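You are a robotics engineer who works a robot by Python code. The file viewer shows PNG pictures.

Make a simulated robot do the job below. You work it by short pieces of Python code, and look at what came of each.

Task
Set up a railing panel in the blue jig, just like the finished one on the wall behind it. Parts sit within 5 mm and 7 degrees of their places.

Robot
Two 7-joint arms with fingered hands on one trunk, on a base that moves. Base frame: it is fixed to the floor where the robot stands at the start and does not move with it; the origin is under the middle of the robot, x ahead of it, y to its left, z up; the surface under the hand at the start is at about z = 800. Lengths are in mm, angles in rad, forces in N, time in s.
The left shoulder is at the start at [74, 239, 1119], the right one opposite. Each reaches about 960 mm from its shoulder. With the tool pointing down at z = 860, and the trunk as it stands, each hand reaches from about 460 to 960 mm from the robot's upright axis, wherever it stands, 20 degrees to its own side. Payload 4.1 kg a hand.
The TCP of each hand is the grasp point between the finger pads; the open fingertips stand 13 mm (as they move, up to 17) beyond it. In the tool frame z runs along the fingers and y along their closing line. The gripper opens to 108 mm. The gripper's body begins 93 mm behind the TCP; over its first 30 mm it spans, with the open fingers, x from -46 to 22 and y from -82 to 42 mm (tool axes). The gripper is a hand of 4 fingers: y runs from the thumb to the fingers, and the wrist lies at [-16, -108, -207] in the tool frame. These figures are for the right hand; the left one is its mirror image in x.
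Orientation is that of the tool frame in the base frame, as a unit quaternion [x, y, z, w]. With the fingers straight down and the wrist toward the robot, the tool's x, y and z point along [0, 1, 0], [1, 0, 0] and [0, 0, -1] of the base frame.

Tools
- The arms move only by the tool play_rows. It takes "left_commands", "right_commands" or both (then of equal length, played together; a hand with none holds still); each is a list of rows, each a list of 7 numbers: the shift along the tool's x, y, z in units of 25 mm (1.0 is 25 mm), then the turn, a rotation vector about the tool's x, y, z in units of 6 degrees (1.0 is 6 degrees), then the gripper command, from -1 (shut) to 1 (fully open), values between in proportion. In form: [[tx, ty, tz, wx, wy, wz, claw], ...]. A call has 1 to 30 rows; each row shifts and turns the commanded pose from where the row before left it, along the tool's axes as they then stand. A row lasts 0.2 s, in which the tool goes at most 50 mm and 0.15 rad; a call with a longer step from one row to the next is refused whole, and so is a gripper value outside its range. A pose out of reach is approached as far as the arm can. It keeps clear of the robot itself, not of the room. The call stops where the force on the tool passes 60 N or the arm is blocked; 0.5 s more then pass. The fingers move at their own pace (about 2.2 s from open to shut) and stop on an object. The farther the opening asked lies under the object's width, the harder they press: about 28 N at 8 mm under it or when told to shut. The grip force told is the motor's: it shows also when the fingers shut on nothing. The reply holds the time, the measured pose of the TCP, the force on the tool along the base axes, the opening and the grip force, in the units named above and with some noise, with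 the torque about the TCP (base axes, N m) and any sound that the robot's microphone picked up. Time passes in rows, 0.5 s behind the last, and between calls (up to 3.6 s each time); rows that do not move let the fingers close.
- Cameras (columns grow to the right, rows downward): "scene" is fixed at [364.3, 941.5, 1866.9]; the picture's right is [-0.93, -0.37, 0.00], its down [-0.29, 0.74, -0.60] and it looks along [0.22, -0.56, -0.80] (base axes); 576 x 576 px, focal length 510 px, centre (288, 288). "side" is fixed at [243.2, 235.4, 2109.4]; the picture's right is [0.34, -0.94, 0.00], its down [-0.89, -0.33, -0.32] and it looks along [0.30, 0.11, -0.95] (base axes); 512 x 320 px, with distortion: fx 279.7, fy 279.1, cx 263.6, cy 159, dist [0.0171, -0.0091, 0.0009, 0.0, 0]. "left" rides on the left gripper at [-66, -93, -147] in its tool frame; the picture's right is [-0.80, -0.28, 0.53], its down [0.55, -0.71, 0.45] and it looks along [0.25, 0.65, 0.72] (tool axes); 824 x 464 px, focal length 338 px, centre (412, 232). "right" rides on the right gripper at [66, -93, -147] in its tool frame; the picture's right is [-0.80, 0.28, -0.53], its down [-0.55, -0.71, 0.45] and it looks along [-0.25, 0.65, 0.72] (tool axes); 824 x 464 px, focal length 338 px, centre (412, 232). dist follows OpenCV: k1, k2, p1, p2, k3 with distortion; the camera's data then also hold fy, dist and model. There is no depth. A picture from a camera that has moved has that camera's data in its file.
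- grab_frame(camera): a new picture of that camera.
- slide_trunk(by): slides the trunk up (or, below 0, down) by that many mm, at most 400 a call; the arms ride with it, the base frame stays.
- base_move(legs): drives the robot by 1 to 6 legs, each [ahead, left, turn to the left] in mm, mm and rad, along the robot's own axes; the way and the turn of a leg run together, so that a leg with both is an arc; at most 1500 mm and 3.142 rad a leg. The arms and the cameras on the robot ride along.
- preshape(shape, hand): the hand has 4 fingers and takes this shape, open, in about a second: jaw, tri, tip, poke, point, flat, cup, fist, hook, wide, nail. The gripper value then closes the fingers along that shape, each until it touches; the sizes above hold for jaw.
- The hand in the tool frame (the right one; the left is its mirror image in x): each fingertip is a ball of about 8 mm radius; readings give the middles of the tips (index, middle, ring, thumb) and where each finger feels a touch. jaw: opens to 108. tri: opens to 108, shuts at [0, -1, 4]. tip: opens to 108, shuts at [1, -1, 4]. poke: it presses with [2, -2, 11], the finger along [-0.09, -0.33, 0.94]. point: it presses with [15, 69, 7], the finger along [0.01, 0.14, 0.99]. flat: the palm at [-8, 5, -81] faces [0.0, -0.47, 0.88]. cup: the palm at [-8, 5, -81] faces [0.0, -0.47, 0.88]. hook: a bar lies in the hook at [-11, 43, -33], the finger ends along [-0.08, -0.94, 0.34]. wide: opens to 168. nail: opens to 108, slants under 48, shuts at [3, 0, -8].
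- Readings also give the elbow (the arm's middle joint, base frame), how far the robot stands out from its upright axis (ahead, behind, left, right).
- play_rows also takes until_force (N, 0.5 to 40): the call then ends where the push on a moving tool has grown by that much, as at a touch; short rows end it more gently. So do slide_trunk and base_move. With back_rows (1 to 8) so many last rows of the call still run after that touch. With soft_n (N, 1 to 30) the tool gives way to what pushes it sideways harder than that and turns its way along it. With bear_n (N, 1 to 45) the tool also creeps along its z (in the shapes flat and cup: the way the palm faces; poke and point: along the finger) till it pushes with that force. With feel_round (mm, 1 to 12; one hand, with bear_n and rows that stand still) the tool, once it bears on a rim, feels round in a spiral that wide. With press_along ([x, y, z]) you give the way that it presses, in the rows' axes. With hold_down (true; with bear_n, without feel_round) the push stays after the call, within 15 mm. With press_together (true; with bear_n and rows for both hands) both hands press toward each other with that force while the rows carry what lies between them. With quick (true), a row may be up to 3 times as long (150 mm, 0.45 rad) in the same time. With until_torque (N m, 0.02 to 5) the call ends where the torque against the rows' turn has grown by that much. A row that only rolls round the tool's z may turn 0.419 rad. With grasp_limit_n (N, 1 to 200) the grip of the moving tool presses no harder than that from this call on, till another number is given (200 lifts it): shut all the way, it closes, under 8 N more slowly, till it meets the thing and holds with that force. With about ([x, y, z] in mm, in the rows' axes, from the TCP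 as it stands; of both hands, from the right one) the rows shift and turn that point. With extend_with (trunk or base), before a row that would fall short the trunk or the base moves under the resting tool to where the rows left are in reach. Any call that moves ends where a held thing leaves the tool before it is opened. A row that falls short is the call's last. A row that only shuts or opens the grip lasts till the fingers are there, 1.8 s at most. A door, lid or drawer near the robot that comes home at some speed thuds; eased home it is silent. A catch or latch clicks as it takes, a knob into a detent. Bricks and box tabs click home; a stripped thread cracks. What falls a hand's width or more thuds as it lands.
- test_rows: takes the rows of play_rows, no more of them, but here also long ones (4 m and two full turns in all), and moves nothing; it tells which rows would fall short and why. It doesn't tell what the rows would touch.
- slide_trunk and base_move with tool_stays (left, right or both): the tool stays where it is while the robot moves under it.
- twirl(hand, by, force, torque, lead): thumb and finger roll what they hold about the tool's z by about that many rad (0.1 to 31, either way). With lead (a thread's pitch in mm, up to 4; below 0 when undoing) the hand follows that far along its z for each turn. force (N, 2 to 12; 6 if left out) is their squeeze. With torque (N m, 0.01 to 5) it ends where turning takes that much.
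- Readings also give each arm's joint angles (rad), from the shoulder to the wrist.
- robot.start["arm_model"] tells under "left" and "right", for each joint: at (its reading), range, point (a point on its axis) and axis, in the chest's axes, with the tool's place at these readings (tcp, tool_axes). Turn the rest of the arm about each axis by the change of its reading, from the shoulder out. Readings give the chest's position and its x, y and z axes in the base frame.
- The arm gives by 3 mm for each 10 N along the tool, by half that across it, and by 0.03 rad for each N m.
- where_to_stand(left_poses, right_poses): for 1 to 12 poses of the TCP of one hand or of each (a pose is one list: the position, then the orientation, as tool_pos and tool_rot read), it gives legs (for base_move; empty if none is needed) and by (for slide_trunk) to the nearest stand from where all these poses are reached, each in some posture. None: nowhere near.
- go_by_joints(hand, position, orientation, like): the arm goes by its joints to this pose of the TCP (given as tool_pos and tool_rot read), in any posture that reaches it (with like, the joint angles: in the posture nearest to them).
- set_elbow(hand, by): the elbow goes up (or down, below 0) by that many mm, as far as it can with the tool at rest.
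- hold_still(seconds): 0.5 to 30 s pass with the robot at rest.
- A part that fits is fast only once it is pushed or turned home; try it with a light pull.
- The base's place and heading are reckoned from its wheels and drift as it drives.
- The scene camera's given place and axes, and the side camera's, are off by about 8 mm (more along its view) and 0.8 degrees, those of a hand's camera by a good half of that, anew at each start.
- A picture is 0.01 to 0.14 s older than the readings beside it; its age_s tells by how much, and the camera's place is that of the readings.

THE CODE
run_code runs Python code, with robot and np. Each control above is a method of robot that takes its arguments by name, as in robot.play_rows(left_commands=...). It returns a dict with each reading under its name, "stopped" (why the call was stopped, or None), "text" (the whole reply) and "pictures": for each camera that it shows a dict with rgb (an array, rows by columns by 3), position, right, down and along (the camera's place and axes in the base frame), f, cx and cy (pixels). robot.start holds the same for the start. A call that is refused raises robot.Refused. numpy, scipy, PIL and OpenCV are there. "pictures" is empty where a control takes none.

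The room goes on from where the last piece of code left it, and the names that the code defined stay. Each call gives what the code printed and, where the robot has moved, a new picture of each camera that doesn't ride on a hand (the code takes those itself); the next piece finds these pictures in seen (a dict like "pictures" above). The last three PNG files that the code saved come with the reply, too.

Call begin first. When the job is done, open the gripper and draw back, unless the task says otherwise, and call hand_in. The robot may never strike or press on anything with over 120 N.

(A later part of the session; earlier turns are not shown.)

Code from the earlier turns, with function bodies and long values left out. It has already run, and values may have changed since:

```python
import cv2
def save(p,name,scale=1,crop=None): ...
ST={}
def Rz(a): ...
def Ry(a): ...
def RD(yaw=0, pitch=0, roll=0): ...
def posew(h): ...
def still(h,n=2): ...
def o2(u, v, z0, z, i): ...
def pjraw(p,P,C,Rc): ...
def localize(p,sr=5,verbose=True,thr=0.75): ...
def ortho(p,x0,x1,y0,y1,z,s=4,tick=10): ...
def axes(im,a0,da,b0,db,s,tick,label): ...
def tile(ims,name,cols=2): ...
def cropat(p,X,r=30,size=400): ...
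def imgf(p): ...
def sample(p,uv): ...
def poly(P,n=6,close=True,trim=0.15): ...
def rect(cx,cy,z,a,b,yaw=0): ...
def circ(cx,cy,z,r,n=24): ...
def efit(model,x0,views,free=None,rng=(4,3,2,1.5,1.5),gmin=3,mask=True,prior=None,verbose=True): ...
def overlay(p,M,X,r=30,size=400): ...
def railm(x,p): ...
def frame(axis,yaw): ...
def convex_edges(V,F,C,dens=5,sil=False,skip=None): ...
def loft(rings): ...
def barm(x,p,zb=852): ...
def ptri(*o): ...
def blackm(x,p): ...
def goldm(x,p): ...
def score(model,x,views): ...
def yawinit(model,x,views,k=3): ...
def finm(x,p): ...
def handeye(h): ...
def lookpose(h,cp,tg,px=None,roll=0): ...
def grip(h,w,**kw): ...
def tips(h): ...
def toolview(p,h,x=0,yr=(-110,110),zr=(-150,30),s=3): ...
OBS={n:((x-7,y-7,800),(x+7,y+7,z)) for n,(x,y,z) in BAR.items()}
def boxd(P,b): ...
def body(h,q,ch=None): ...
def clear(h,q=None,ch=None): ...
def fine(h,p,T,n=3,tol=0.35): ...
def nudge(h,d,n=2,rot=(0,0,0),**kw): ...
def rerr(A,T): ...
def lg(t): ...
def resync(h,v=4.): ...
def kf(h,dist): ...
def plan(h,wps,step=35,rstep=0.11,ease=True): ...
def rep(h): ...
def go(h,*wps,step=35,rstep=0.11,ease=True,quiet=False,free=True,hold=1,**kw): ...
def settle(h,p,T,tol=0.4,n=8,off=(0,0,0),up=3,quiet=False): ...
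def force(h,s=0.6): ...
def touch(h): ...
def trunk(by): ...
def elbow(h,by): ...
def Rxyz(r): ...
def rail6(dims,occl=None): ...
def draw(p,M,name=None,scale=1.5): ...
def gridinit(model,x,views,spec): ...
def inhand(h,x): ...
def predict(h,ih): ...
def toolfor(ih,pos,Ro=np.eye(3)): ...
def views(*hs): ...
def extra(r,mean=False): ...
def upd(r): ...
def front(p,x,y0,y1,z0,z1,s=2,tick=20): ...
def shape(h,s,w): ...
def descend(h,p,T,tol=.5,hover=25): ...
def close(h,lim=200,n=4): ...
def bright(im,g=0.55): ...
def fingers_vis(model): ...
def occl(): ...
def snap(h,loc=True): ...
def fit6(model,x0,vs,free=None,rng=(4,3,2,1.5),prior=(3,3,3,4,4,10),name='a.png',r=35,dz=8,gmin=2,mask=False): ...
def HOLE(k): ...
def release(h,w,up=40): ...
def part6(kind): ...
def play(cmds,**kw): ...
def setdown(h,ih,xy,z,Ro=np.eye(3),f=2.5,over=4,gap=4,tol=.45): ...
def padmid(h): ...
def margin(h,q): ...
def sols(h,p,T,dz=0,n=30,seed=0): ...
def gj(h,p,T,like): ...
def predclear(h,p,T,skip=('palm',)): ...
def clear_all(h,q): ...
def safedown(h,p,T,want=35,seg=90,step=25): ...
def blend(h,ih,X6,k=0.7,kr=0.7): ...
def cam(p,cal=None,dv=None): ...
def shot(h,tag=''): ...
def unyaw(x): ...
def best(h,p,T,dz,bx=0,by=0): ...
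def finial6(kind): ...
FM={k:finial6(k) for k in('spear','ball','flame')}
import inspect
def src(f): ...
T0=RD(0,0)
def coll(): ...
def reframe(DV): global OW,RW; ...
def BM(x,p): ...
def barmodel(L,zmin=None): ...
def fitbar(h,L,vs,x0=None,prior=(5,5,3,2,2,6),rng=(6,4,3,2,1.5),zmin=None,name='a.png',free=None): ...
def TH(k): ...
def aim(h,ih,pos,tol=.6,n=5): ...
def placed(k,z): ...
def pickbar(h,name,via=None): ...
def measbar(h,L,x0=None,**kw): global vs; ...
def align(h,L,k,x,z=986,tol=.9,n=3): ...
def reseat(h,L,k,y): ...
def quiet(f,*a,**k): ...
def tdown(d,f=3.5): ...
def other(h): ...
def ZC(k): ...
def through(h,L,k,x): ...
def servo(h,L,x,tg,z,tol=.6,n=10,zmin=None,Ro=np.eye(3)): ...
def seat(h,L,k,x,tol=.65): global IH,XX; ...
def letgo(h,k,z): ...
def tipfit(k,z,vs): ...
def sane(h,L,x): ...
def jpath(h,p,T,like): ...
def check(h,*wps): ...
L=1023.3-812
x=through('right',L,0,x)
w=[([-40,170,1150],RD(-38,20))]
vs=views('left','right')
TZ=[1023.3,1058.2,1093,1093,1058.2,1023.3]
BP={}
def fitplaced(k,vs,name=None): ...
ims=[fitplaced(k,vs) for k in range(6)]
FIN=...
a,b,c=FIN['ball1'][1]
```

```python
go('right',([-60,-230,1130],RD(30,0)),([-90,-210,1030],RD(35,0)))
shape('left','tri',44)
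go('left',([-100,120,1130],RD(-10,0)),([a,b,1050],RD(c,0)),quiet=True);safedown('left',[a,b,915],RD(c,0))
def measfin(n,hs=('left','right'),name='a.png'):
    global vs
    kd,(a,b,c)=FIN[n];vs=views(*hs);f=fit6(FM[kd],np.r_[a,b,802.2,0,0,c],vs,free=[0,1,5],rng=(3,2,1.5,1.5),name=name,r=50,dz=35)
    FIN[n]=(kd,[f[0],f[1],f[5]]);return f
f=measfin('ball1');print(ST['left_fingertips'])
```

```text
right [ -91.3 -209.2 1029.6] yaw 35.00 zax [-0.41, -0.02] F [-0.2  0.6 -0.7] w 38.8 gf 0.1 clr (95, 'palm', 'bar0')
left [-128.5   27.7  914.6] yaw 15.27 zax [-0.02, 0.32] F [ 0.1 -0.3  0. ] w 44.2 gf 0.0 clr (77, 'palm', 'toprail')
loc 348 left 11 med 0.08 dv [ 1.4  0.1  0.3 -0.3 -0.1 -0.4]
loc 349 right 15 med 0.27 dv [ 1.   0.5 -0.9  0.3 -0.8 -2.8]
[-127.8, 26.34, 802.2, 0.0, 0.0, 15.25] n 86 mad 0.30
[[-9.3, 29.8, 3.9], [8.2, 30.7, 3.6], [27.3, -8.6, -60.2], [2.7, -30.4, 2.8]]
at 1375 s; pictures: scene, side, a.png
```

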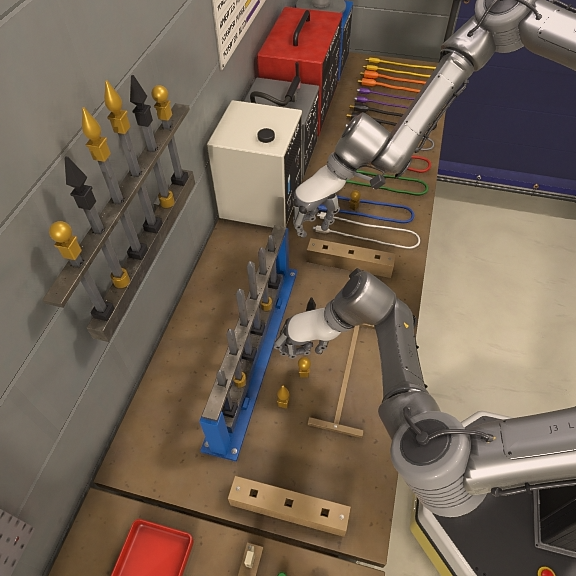

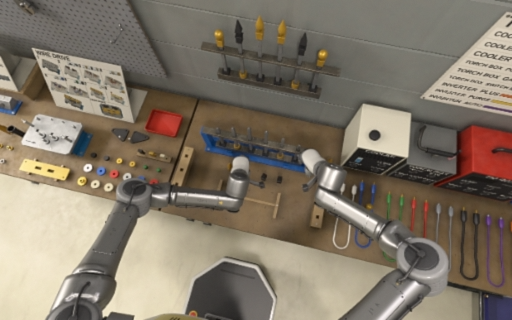

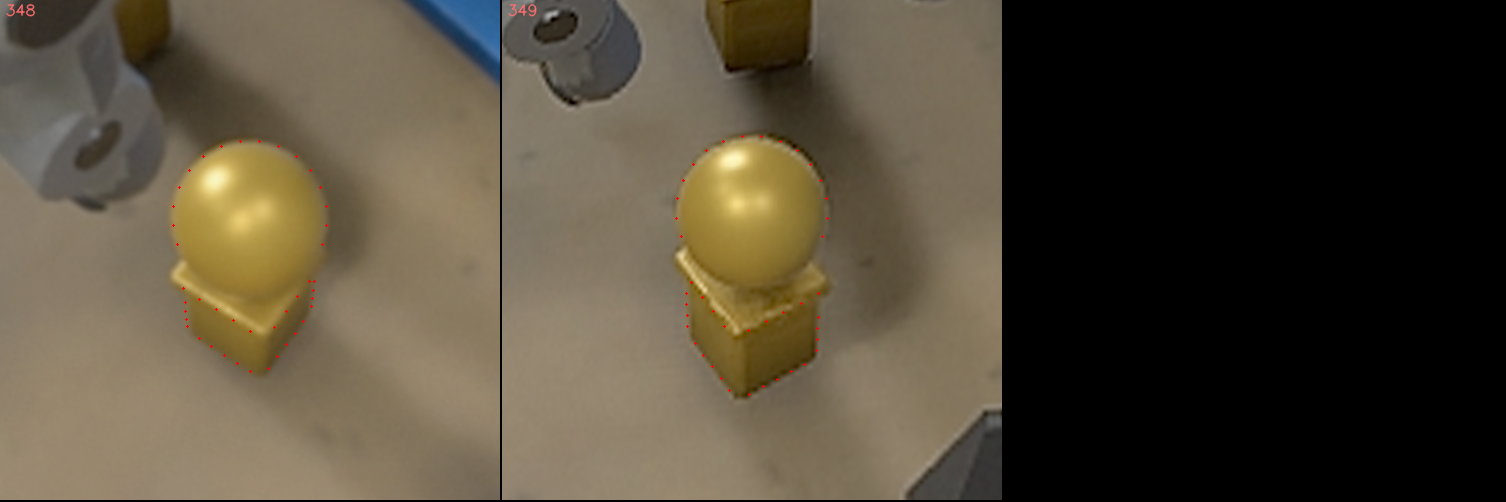

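```python
def grabfin(h,n,T=None,zt=818,lim=15,up=12):
    kd,(a,b,c)=FIN[n];T=RD(c,0) if T is None else T
    dv=[v for v in vs if v['cam']==h][0]['dv'];tp=np.array(ST[h+'_fingertips']);off=(tp[0,0]+tp[1,0])/2*.6
    p=np.array([a,b,zt])-np.r_[dv[:2]*.7,0]-T@[off,0,0];p[2]=zt
    settle(h,np.r_[p[:2],802+(63 if kd=='ball' else 86)+20],T,tol=.9,n=3,quiet=True)
    r=go(h,(p+[0,0,4],T),step=5,ease=False,until_force=3,quiet=True)
    if r['stopped']: rep(h);raise RuntimeError('touched on the way down')
    settle(h,p,T,tol=.55,n=6,up=2)
    close(h,lim);resync(h,.5);p0,T1=posew(h)
    ih=inhand(h,np.r_[a,b,802.2,0,0,c]-np.r_[dv[:2]*.7,0,0,0,0])
    go(h,(p0+[0,0,up],T),step=3,quiet=True);print('F',force(h)[0],ST[h+'_touch'])
    return ih
def measheld(h,n,ih,name='a.png',prior=(2,2,1.5,3,3,5),hs=None):
    global vs
    vs=views(*(hs or(h,other(h))));x0=predict(h,ih);x=fit6(FM[FIN[n][0]],x0,vs,rng=(4,3,2,1.5,1.5),prior=prior,name=name,r=55,dz=30);print('  moved',x-x0);return x
ih=grabfin('left','ball1')
x=measheld('left','ball1',ih)
```

```text
settle n 6 e [-0.09, 0.18, -0.4] left [-128.9   26.8  817.6] yaw 15.43 zax [0.0, 0.0] F [-0.1 -0.7 -0.7] w 44.2 gf 0.0 clr (13, 'palm', 'ball1')
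left [-128.9   26.8  817.8] yaw 15.43 zax [0.0, 0.0] F [ 0.1 -0.4 -0.6] w 15.6 gf 14.8 clr (13, 'palm', 'ball1')
  tips [[-9.3, 13.2, 4.4], [9.7, 13.8, 3.6], [29.0, -3.9, -71.4], [1.4, -17.4, 2.8]] touch [[-9.6, 8.1, 3.9], [8.6, 9.1, 3.7], None, [0.2, -11.6, 2.2]]
F [-0.3  0.1 -0.1] [[-9.3, 8.0, 4.1], [9.3, 9.3, 4.7], None, [0.1, -12.5, 3.0]]
localize: few 2
loc 351 right 13 med 0.28 dv [ 0.9  0.3 -0.8  0.8 -1.  -2.2]
[-129.55, 26.0, 811.58, 0.01, 0.72, 11.83] n 40 mad 0.27
  moved [-1.1 -0.3 -2.4 -0.1  0.6 -3. ]
at 1390 s; pictures: scene, side, a.png
```

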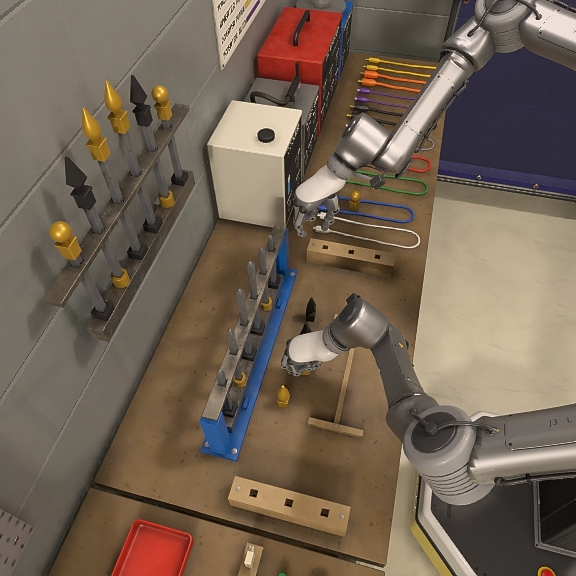

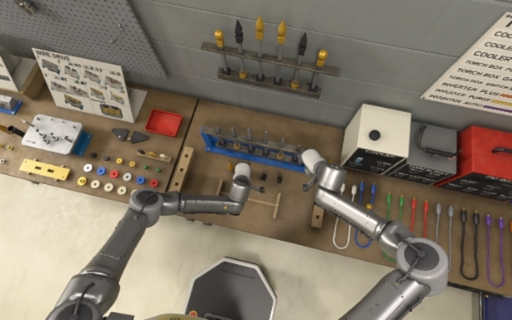

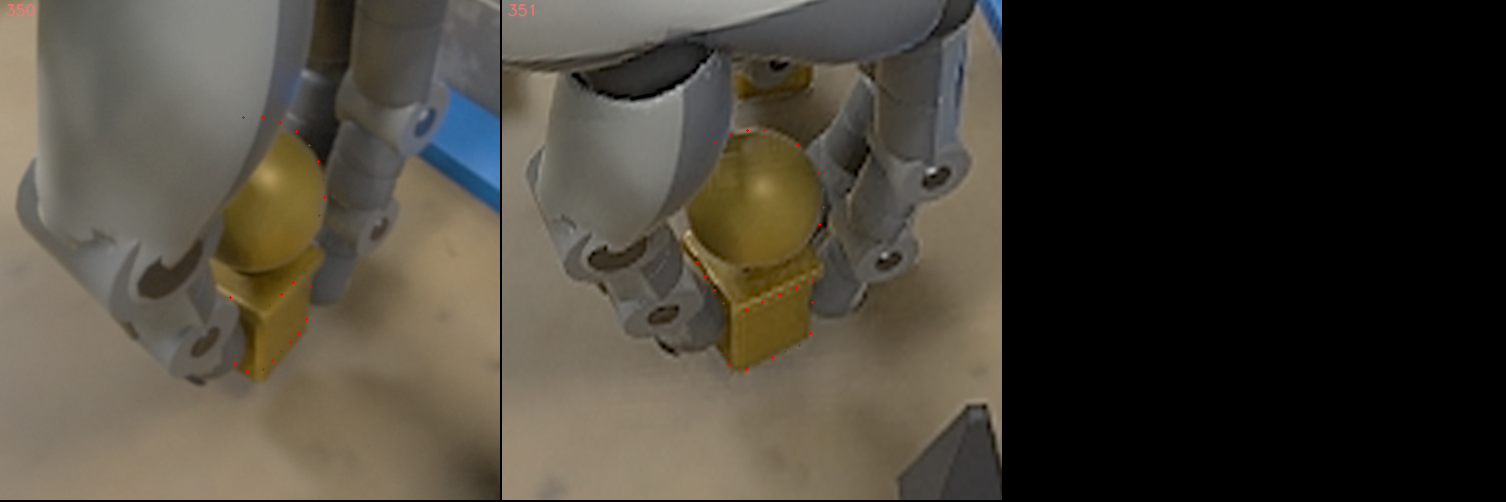

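```python
OBS.pop('ball1');ih=blend('left',ih,x,.6,.5)
def TIP(k): return BP[k][:3]+Rxyz(BP[k][3:6])@[0,0,TZ[k]-812]
def over(h,ih,k,dz): return toolfor(ih,TIP(k)+[0,0,dz],Rz(np.radians(BP[k][5]*.6)))
w=[([-128,27,1000],RD(12,0)),([-115,175,1080],T0),over('left',ih,5,30),over('left',ih,5,10)]
check('left',*w);go('left',*w,step=25)
w=[([-80,-180,1130],RD(38,0)),([-60,-90,1135],RD(45,8))];check('right',*w);go('right',*w)
x=measheld('left','ball1',ih);print(TIP(5),BP[5][5])
```

```text
check left [(64, 'palm', 'fl1'), (69, 'palm', 'toprail'), (75, 'palm', 'bar4'), (78, 'palm', 'bar3')] ikerr 0.0 q [1.1, 0.75, -1.29, 1.49, 0.7, -1.04, 1.22] elb [-367.1  407.8 1307.1]
   every row is in reach
left [  -0.2  175.6 1054.2] yaw 1.28 zax [-0.07, 0.25] F [ 0.4  0.2 -0.2] w 15.2 gf 14.8 clr (76, 'palm', 'bar4')
check right [(114, 'palm', 'bar1'), (115, 'palm', 'bar0'), (121, 'palm', 'bar2')] ikerr 0.0 q [1.46, 0.93, -1.69, 1.77, 1.0, -0.44, 0.77] elb [-360.3 -441.4 1433.3]
   every row is in reach
right [ -59.9  -92.  1135. ] yaw 44.66 zax [5.62, 5.53] F [ 0.4  0.7 -0.4] w 38.8 gf 0.0 clr (126, 'palm', 'bar2')
loc 352 left 13 med 0.19 dv [-1.9 -0.5 -0.2 -0.9  1.7  0.6]
loc 353 right 26 med 0.23 dv [ 0.5  0.2  0.3  0.8 -1.2  1.1]
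[-3.84, 175.57, 1036.61, -0.6, 2.33, 0.78] n 49 mad 0.23
  moved [-2.3 -0.5 -0.4 -0.9  2.3  1.2]
[  -0.6  174.8 1027.6] -0.37834046543724087
at 1399 s; pictures: scene, side, a.png
```

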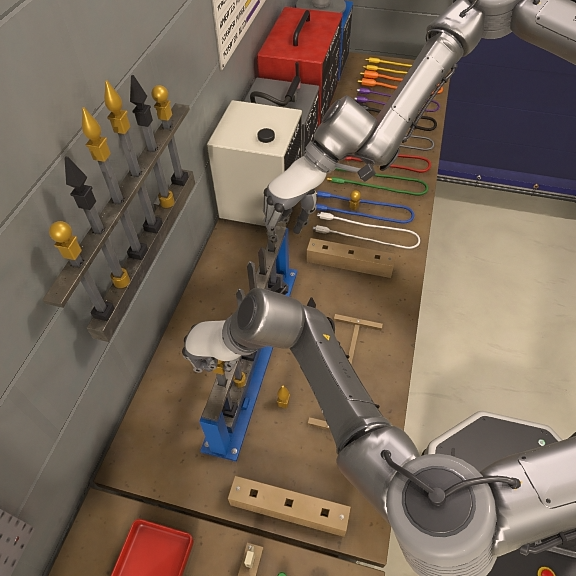

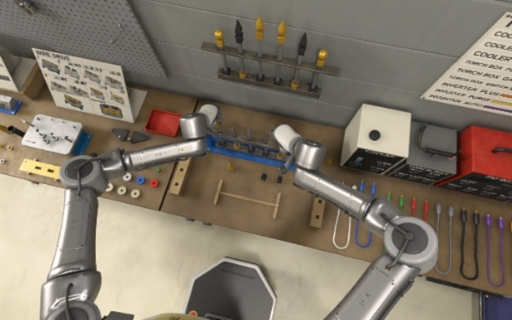

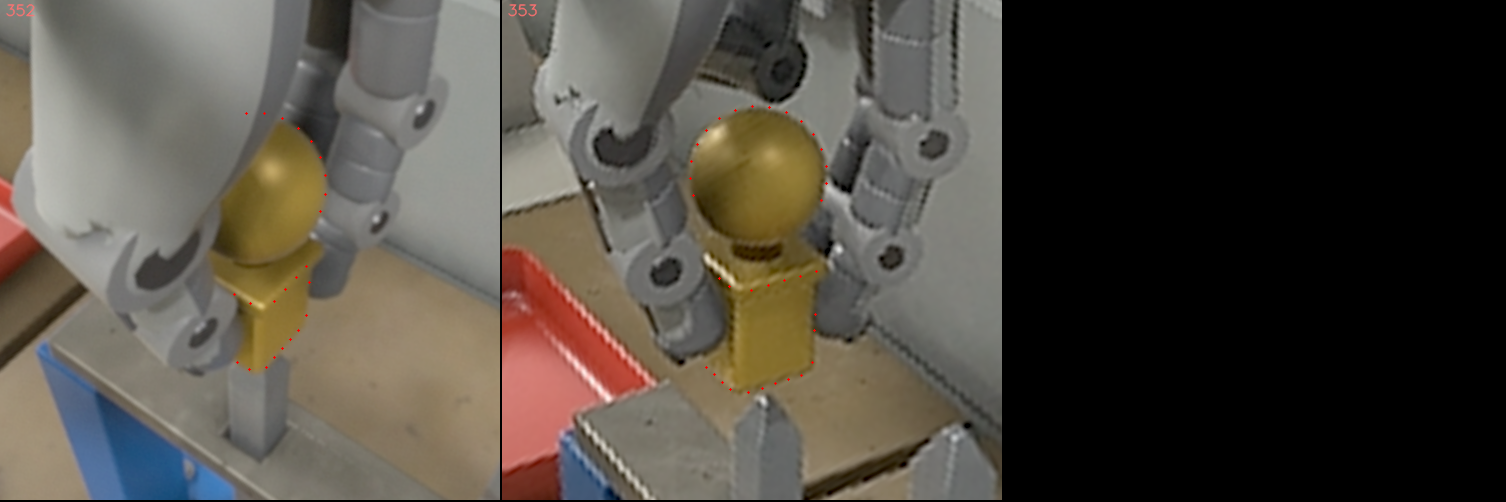

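```python
def alignfin(h,n,k,x,tol=1.0,N=4):
    for i in range(N):
        ih=inhand(h,x);p,T=over(h,ih,k,4);settle(h,p,T,tol=.7,n=3,up=2,quiet=True);still(h,1)
        x=measheld(h,n,ih);e=x[:2]+np.radians([x[4],-x[3]])*8-TIP(k)[:2];print('  err',e,x[3:]-[0,0,BP[k][5]])
        if np.abs(e).max()<tol and np.abs(x[3:5]).max()<2 and abs(x[5]-BP[k][5])<3: return x,True
    return x,False
def lowerfin(h,n,k,x):
    ih=inhand(h,x);r=tdown(x[2]-TIP(k)[2]+33,3);y=predict(h,ih);print('depth',TIP(k)[2]-y[2],y,'F',force(h)[0])
    return measheld(h,n,ih,prior=(2,2,3,3,3,5))
x,ok=alignfin('left','ball1',5,x)
if ok: x=lowerfin('left','ball1',5,x)
```

```text
loc 354 left 11 med 0.24 dv [ 0.1  1.6  1.3  0.6 -1.1  0.6]
loc 355 right 25 med 0.20 dv [ 0.3  0.2  0.3  0.8 -0.8  1.1]
[-1.12, 173.7, 1032.69, -0.09, -0.48, -0.03] n 48 mad 0.20
  moved [-0.4 -0.3 -0.  -0.  -0.5  0.1]
  err [-0.6 -1.1] [-0.1 -0.5  0.4]
loc 356 left 12 med 0.18 dv [-0.6 -0.1  0.2 -0.3  0.3  0.3]
loc 357 right 25 med 0.20 dv [ 0.3  0.2  0.3  0.6 -0.8  0.9]
[-1.08, 174.78, 1031.46, 0.45, 0.15, 0.8] n 53 mad 0.23
  moved [-0.1  0.6 -0.3  0.6  0.1  0.9]
  err [-0.4 -0.1] [0.5 0.1 1.2]
  >> stopped: the force on the tool changed by as much as was asked; the commanded pose is now the measured one
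depth 26.418397490692087 [  -0.7  175.3 1001.2    0.5    0.1    0.8] F [0.2 0.3 0. ]
loc 358 left 11 med 0.25 dv [-1.   0.7  1.2 -0.5 -0.2 -0.6]
loc 359 right 25 med 0.23 dv [-0.2 -0.3  0.3  0.9  0.1  2.1]
[-0.38, 174.78, 1001.1, -0.07, 0.22, -0.81] n 49 mad 0.21
  moved [ 0.4 -0.6 -0.2 -0.5  0.1 -1.6]
at 1409 s; pictures: scene, side, a.png
```

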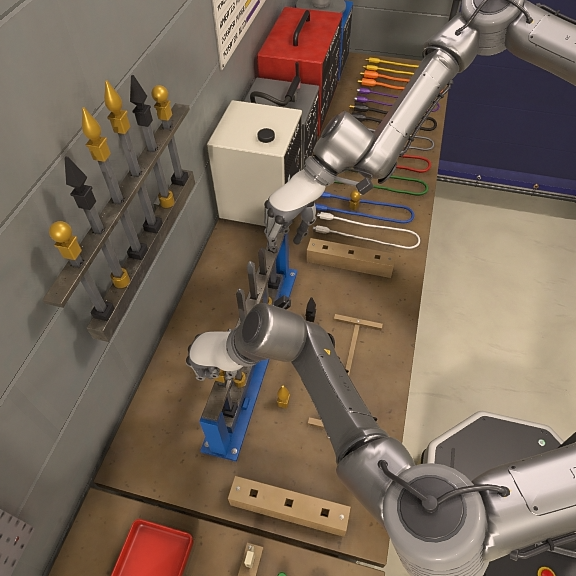

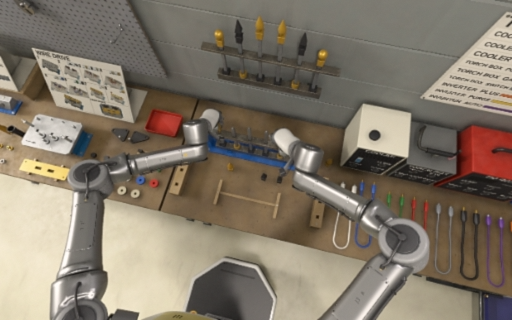

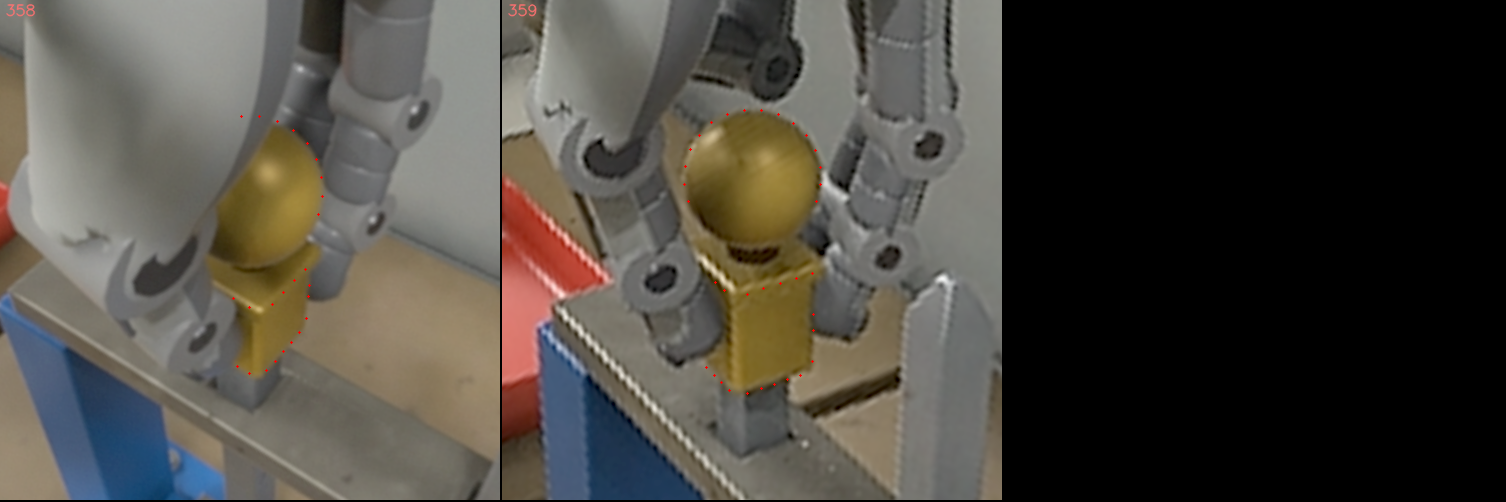

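```python
def freefin(h,n,k,x):
    H=63 if FIN[n][0]=='ball' else 86
    grip(h,46);still(h,1);up=ST['trunk travel left (down, up)'][1]-22
    if up>3: trunk(min(up,50))
    resync(h,.5);p,T=posew(h);go(h,(np.r_[p[:2],x[2]+H+32],T),step=8,until_force=3)
    if posew(h)[0][2]<x[2]+H+25: raise RuntimeError('caught on the way up')
    OBS['bar%d'%k]=((-15,HOLE(k)[1]-15,800),(15,HOLE(k)[1]+15,x[2]+H))
freefin('left','ball1',5,x)
w=[([-90,-180,1140],RD(38,0)),([-100,-270,1040],RD(30,0))];check('right',*w);go('right',*w)
a,b,c=FIN['sp2'][1]
w=[([-125,170,1110],T0),([-125,-30,1080],RD(c,0)),([a,b,935],RD(c,0))];check('left',*w,([a,b,817.5],RD(c,0)))
go('left',*w[:2],quiet=True);safedown('left',*w[2])
f=measfin('sp2')
```

```text
trunk [-918.0, 22.0] None
left [   1.7  175.  1097.7] yaw 0.30 zax [1.66, 0.72] F [ 0.2 -0.3 -0.7] w 45.9 gf 0.1 clr (108, 'palm', 'bar4')
check right [(119, 'palm', 'cooler'), (130, 'palm', 'bar0'), (149, 'palm', 'bar2'), (154, 'palm', 'bar1')] ikerr 0.0 q [1.22, 1.14, -1.73, 1.78, 0.82, -0.44, 0.9] elb [-426.5 -521.7 1406.7]
   every row is in reach
right [ -98.5 -268.9 1039.9] yaw 30.08 zax [0.22, 0.13] F [-0.   0.7  0.5] w 38.8 gf 0.1 clr (121, 'palm', 'cooler')
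check left [(-9, 'palm', 'sp2'), (39, 'palm', 'sp1'), (47, 'palm', 'toprail'), (56, 'palm', 'bar2')] ikerr 0.0 q [0.87, 0.17, -1.52, 1.0, 0.26, -0.79, 1.43] elb [-403.9  228.  1166.4]
   every row is in reach
left [-110.7  -52.2  933.8] yaw -11.37 zax [0.07, -0.09] F [0.2 0.2 0.7] w 45.9 gf 0.1 clr (59, 'palm', 'bar2')
loc 360 left 11 med 0.26 dv [-0.2  0.4 -0.4  0.   1.2 -1.5]
loc 361 right 9 med 0.27 dv [ 0.7 -0.  -0.   0.1 -0.5 -0.1]
[-111.21, -52.64, 802.2, 0.0, 0.0, -11.01] n 79 mad 0.41
at 1425 s; pictures: scene, side, a.png
```

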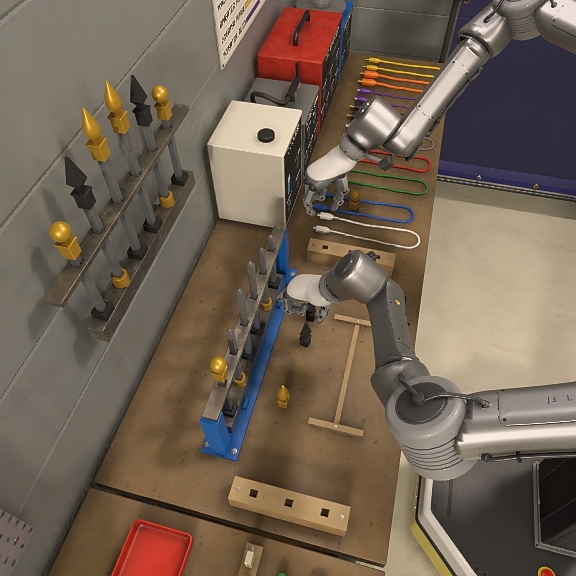

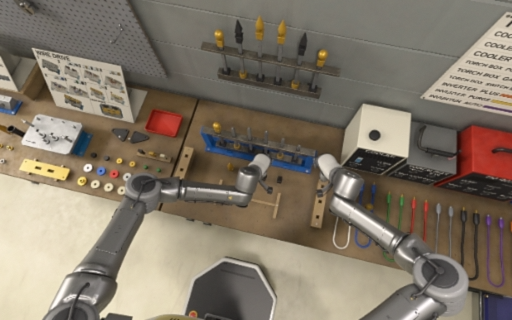

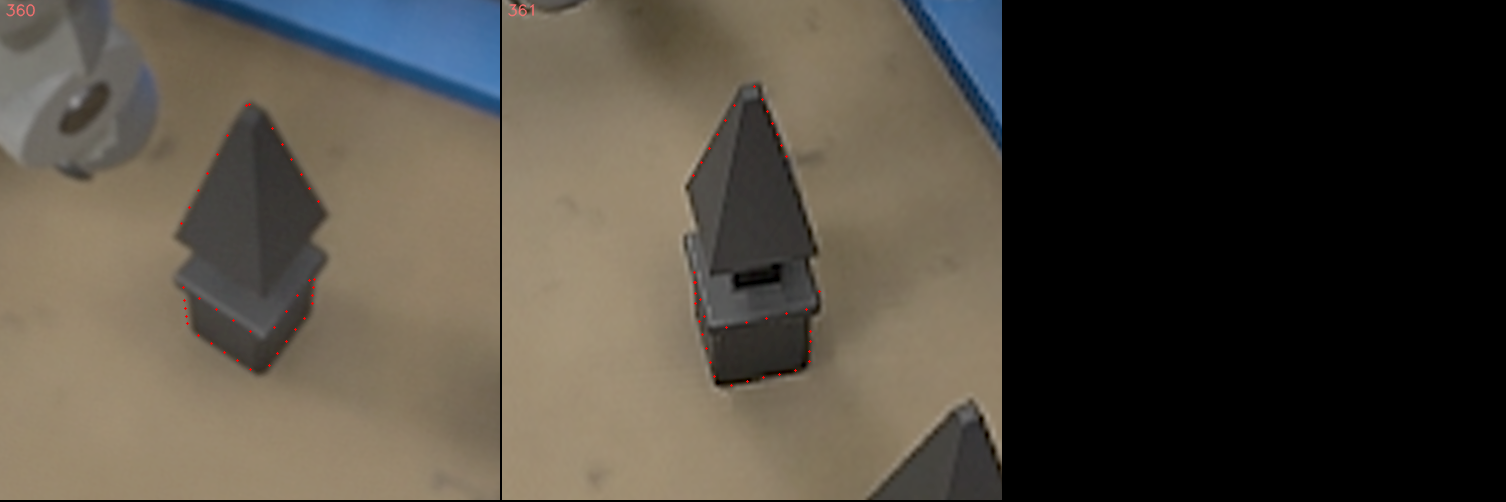

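```python
ih=grabfin('left','sp2')
x=measheld('left','sp2',ih)
```

```text
settle n 2 e [0.05, -0.09, 0.1] left [-110.9  -52.7  818.1] yaw -11.04 zax [0.0, 0.0] F [ 0.8 -0.4  0.1] w 45.9 gf 0.1 clr (-7, 'palm', 'sp2')
left [-110.9  -52.8  818.3] yaw -11.04 zax [0.0, 0.0] F [ 0.4 -0.3 -0.1] w 15.6 gf 10.2 clr (-7, 'palm', 'sp2')
  tips [[-9.6, 12.5, 4.8], [9.5, 14.6, 4.3], [27.2, -3.8, -71.4], [0.9, -19.2, 2.9]] touch [[-9.1, 7.5, 4.6], [6.7, 9.3, 3.6], None, [-0.4, -13.7, 2.5]]
F [ 0.3 -0.2 -0.2] [[-9.2, 7.4, 4.5], [7.3, 9.4, 3.9], None, [-0.1, -12.2, 3.8]]
localize: few 4
loc 363 right 8 med 0.21 dv [ 0.7  0.  -0.1  0.1 -0.5 -0.3]
[-115.13, -53.8, 816.36, 0.18, 1.82, -18.55] n 44 mad 0.12
  moved [-3.6 -2.3  2.5  0.2  1.8 -7.5]
at 1438 s; pictures: scene, side, a.png
```

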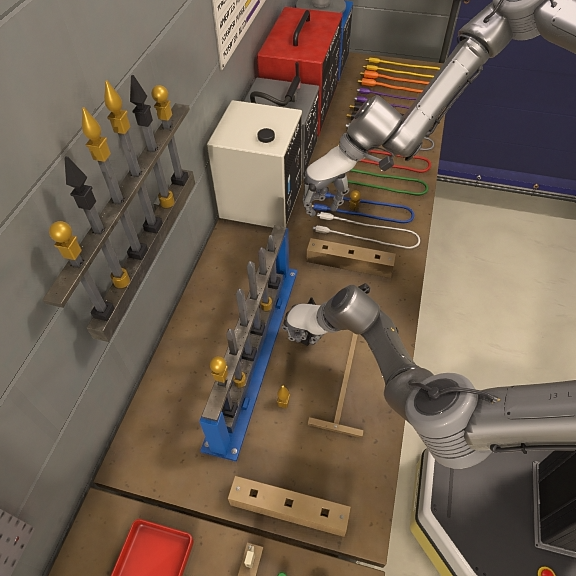

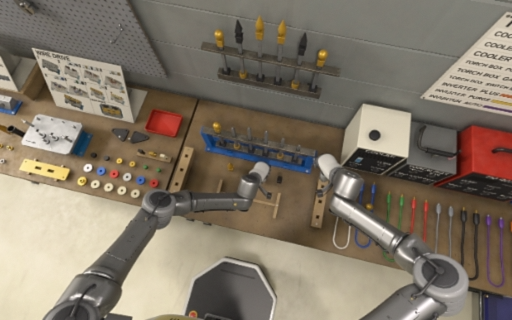

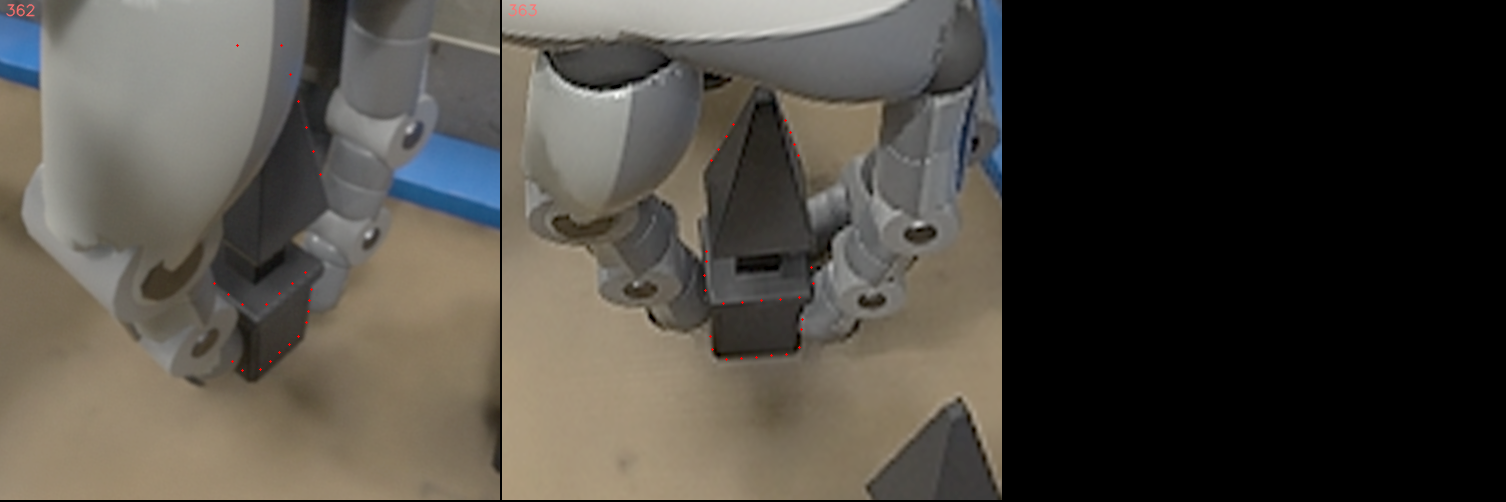

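```python
print(ST['left_touch'],ST['left_fingertips'],ST['left_finger_force'])
x[2]-=1.5;ih=inhand('left',x)
p,T=toolfor(ih,[x[0],x[1],798],Rz(np.radians(x[5])))
r=go('left',(p,T),step=1.5,ease=False,until_force=2.5);print(predict('left',ih))
release('left',46,up=95)
FIN['sp2']=('spear',[x[0],x[1],x[5]]);f=measfin('sp2')
```

```text
[[-9.2, 7.4, 4.5], [7.3, 9.4, 3.9], None, [-0.1, -12.2, 3.8]] [[-9.9, 11.8, 5.3], [9.5, 14.6, 4.3], [27.2, -3.8, -71.4], [0.9, -19.2, 2.9]] 10.2
  >> stopped in row 11 (left hand): the force on the tool changed by as much as was asked; the commanded pose now lies on the row's line, as far along as the tool got
left [-111.7  -51.3  818.2] yaw -10.88 zax [1.42, -0.38] F [-0.3  0.6  0.7] w 15.0 gf 13.3 clr (-5, 'palm', 'sp2')
[-115.1  -53.8  803.     0.     0.4  -18.4]
loc 364 left 10 med 0.28 dv [ 0.5  1.   0.3 -0.6  0.  -0.5]
loc 365 right 10 med 0.38 dv [ 0.7  0.  -0.3 -0.  -0.4 -0.6]
[-114.11, -51.76, 802.2, 0.0, 0.0, -20.04] n 80 mad 0.42
at 1446 s; pictures: scene, side, a.png
```

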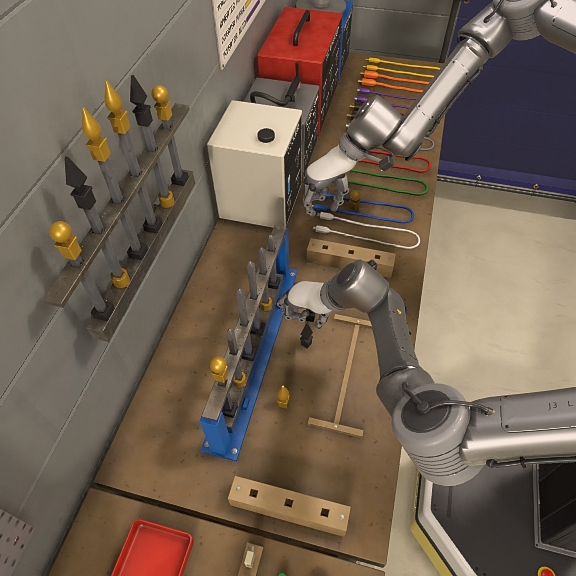

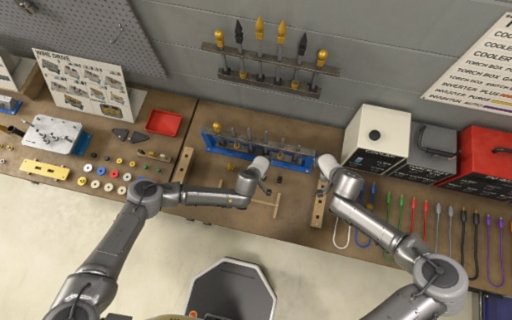

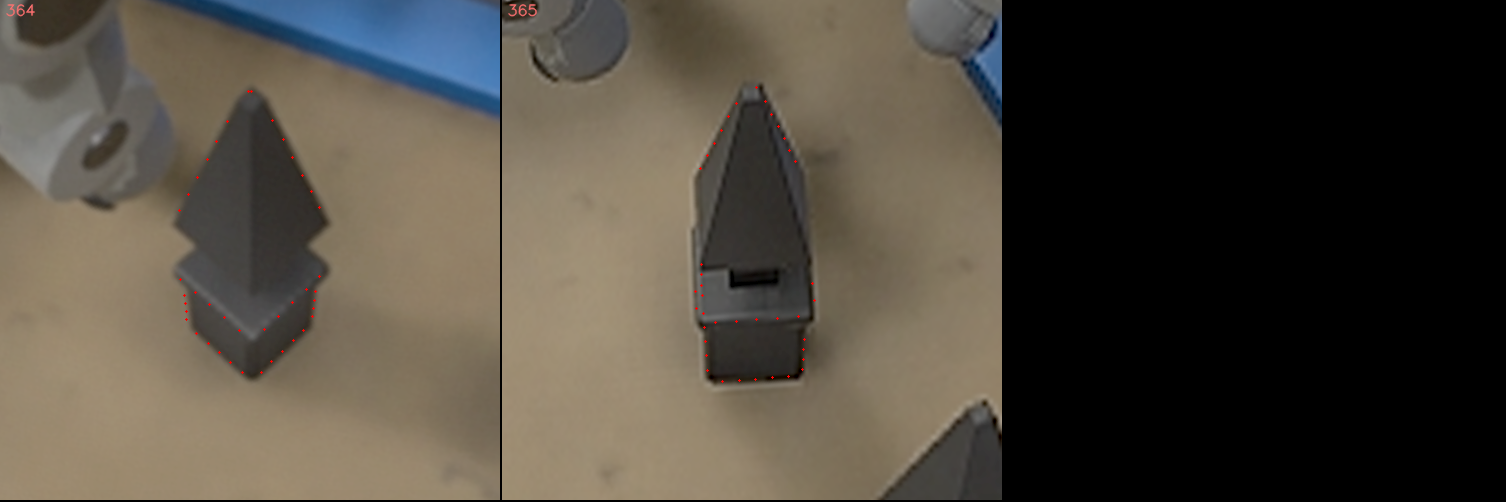

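```python
s_=inspect.getsource(grabfin).replace('lim=15,up=12','lim=11,up=12,bias=.7').replace('/2*.6','/2*.6+(bias if h=="left" else -bias)');exec(s_)
ih=grabfin('left','sp2');still('left',5);print(ST['left_touch'],ST['left_fingertips'],ST['left_finger_force'])
x=measheld('left','sp2',ih)
```

```text
settle n 6 e [-0.55, 0.68, -0.4] left [-115.2  -52.3  817.6] yaw -20.23 zax [0.0, 0.0] F [-0.1  0.1 -0.1] w 46.3 gf 0.0 clr (-6, 'palm', 'sp2')
left [-115.2  -52.3  817.7] yaw -20.23 zax [0.0, 0.0] F [0.2 0.6 0.1] w 15.7 gf 11.1 clr (-6, 'palm', 'sp2')
  tips [[-9.2, 14.3, 4.2], [9.6, 14.1, 4.5], [27.4, -4.4, -70.4], [0.9, -18.0, 2.3]] touch [[-6.9, 9.0, 3.9], [8.2, 7.6, 3.3], None, [0.7, -11.7, 3.0]]
F [-0.2  0.1 -0.7] [[-7.9, 9.0, 3.6], [9.1, 7.6, 3.7], None, [1.1, -12.4, 2.2]]
[[-6.6, 8.6, 4.1], [9.3, 8.1, 4.1], None, [0.7, -12.2, 3.8]] [[-9.3, 14.5, 3.5], [9.7, 12.9, 4.3], [27.4, -4.4, -70.4], [0.9, -18.0, 2.3]] 11.1
localize: few 1
loc 367 right 7 med 0.14 dv [ 0.7  0.1 -0.2  0.1 -0.5 -0.4]
[-117.25, -53.4, 816.48, -2.68, 1.12, -14.08] n 35 mad 0.24
  moved [-3.6 -1.   2.7 -2.7  1.   5.4]
at 1464 s; pictures: scene, side, a.png
```

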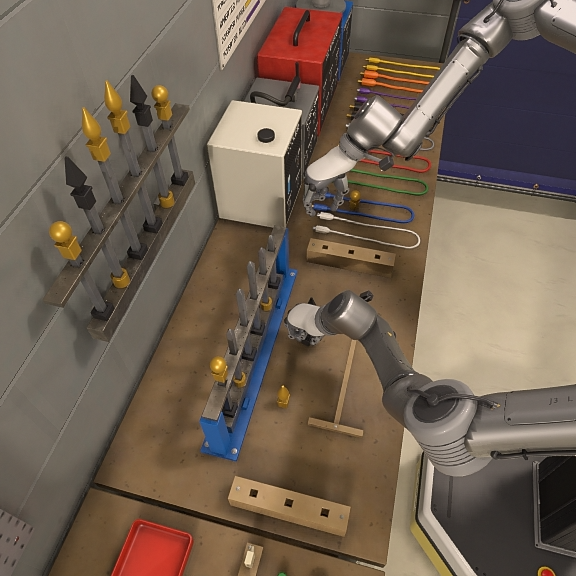

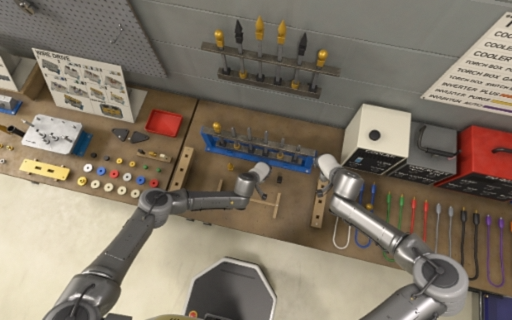

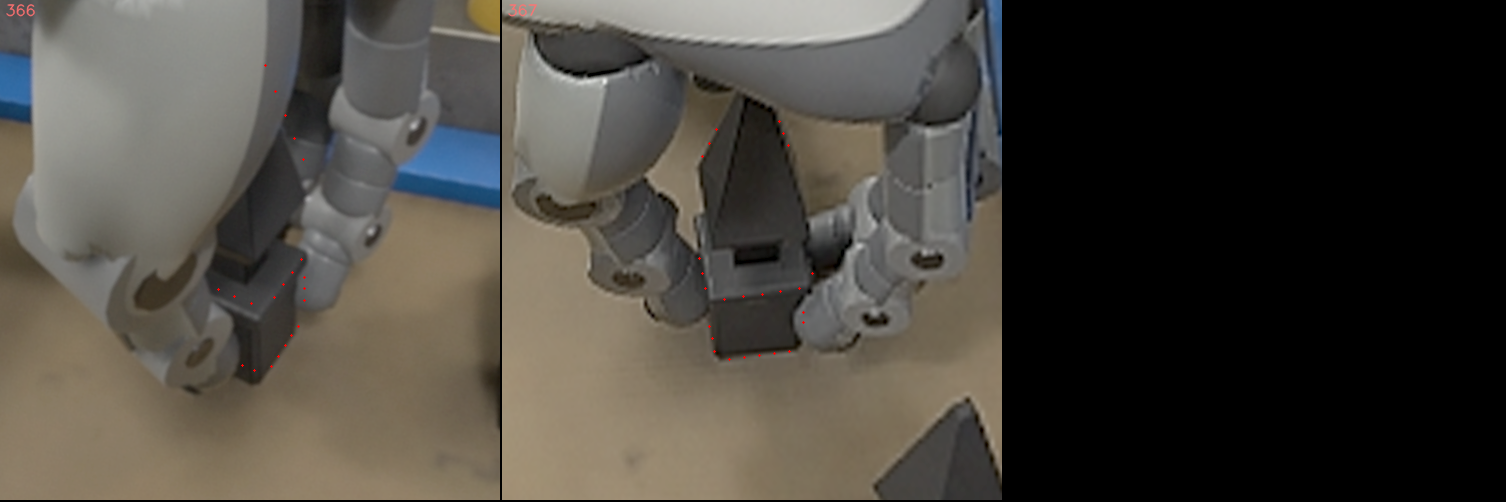

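```python
ims=[]
for i in range(4):
    force('left',3.);print(ST['left_touch'],ST['left_fingertips'],ST['left_finger_force'])
    p=snap('left',False);ims.append(cv2.resize(p['rgb'][200:400,300:500],None,fx=2,fy=2,interpolation=cv2.INTER_CUBIC))
tile([bright(i) for i in ims],'a.png',4)
```

```text
[[-7.1, 8.8, 3.9], [9.1, 7.7, 3.8], None, [1.8, -12.5, 2.7]] [[-9.3, 14.5, 3.5], [9.2, 12.8, 3.9], [27.4, -4.4, -70.4], [0.9, -18.0, 2.3]] 11.3
[[-6.9, 10.1, 4.3], [9.3, 8.1, 4.5], None, [1.2, -12.1, 3.2]] [[-9.3, 14.5, 3.5], [9.2, 12.8, 3.9], [27.4, -4.4, -70.4], [0.9, -18.0, 2.3]] 10.5
[[-7.2, 8.6, 3.8], [8.4, 8.2, 4.3], None, [1.8, -13.5, 2.8]] [[-9.3, 14.5, 3.5], [9.2, 12.8, 3.9], [27.4, -4.4, -70.4], [0.9, -18.0, 2.3]] 10.9
[[-6.5, 10.0, 3.9], [9.2, 7.8, 4.0], None, [-0.1, -11.7, 2.9]] [[-9.0, 14.9, 4.3], [8.8, 13.7, 3.1], [27.4, -4.4, -70.4], [0.9, -18.0, 2.3]] 11.1
at 1476 s; pictures: scene, side, a.png
```

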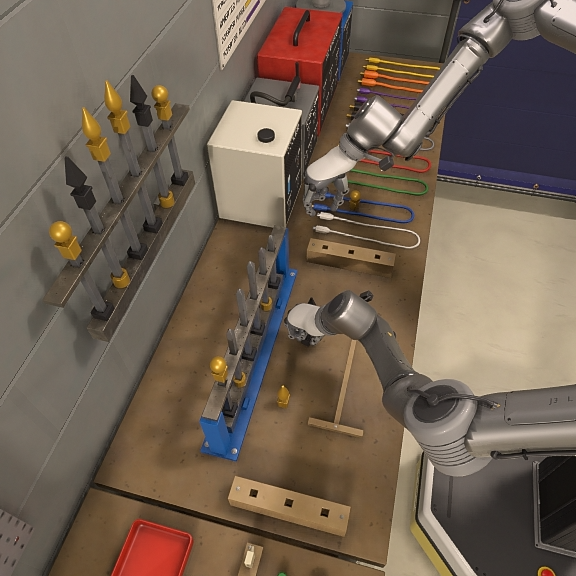

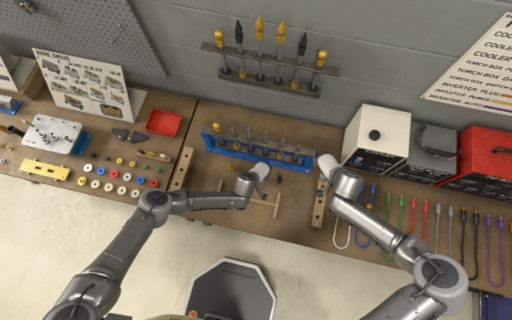

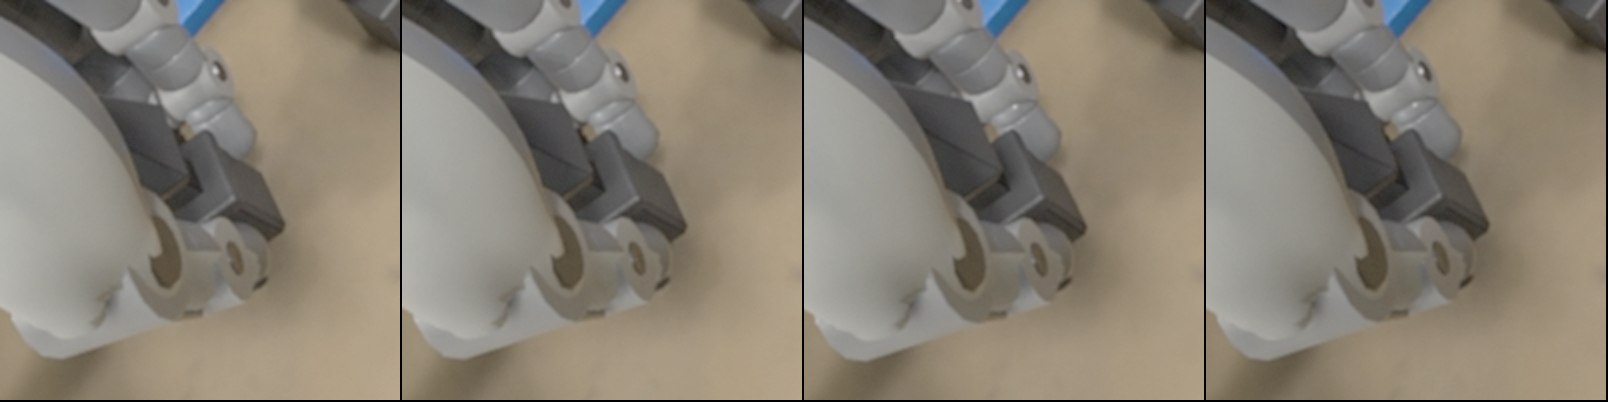

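```python
OBS.pop('sp2');x[2]=814;x[3]=-1;x[:2]+=[1,1];ih=inhand('left',x)
w=[([-118,-52,1000],RD(-18,0)),([-115,105,1115],RD(-5,0)),over('left',ih,4,30),over('left',ih,4,12)]
check('left',*w);go('left',*w,step=25)
w=[([-80,-200,1130],RD(38,0)),([-65,-150,1150],RD(45,8))];check('right',*w);go('right',*w)
x=measheld('left','sp2',ih);print(TIP(4),BP[4][5])
```

```text
check left [(49, 'palm', 'toprail'), (59, 'palm', 'bar2'), (71, 'palm', 'bar3'), (75, 'palm', 'bar1')] ikerr 0.0 q [1.17, 0.66, -1.3, 1.48, 0.72, -1.06, 1.15] elb [-346.3  371.7 1326.7]
   every row is in reach
left [   1.8  104.5 1088.4] yaw -5.46 zax [0.94, 1.2] F [ 0.1 -0.8 -0.7] w 17.7 gf 10.9 clr (79, 'palm', 'bar3')
check right [(137, 'palm', 'bar0'), (142, 'palm', 'cooler'), (144, 'palm', 'leftcam'), (154, 'palm', 'bar1')] ikerr 0.0 q [1.47, 1.04, -1.76, 1.79, 1.09, -0.35, 0.65] elb [-384.8 -473.4 1466.5]
   every row is in reach
right [ -64.8 -148.4 1151.5] yaw 45.02 zax [5.8, 5.7] F [-0.4 -0.1 -0.6] w 38.8 gf 0.0 clr (144, 'palm', 'leftcam')
loc 372 left 16 med 0.09 dv [ 0.2  0.6 -0.5  0.  -0.  -0.9]
loc 373 right 31 med 0.23 dv [-0.3  0.5 -0.4  2.1  0.2 -0.1]
[-1.57, 106.75, 1073.39, 1.3, 0.8, 1.61] n 48 mad 0.23
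  moved [-1.9  2.   0.2  1.2  0.9  1.5]
[  -0.9  104.8 1062.4] -0.43371691387050393
at 1485 s; pictures: scene, side, a.png
```

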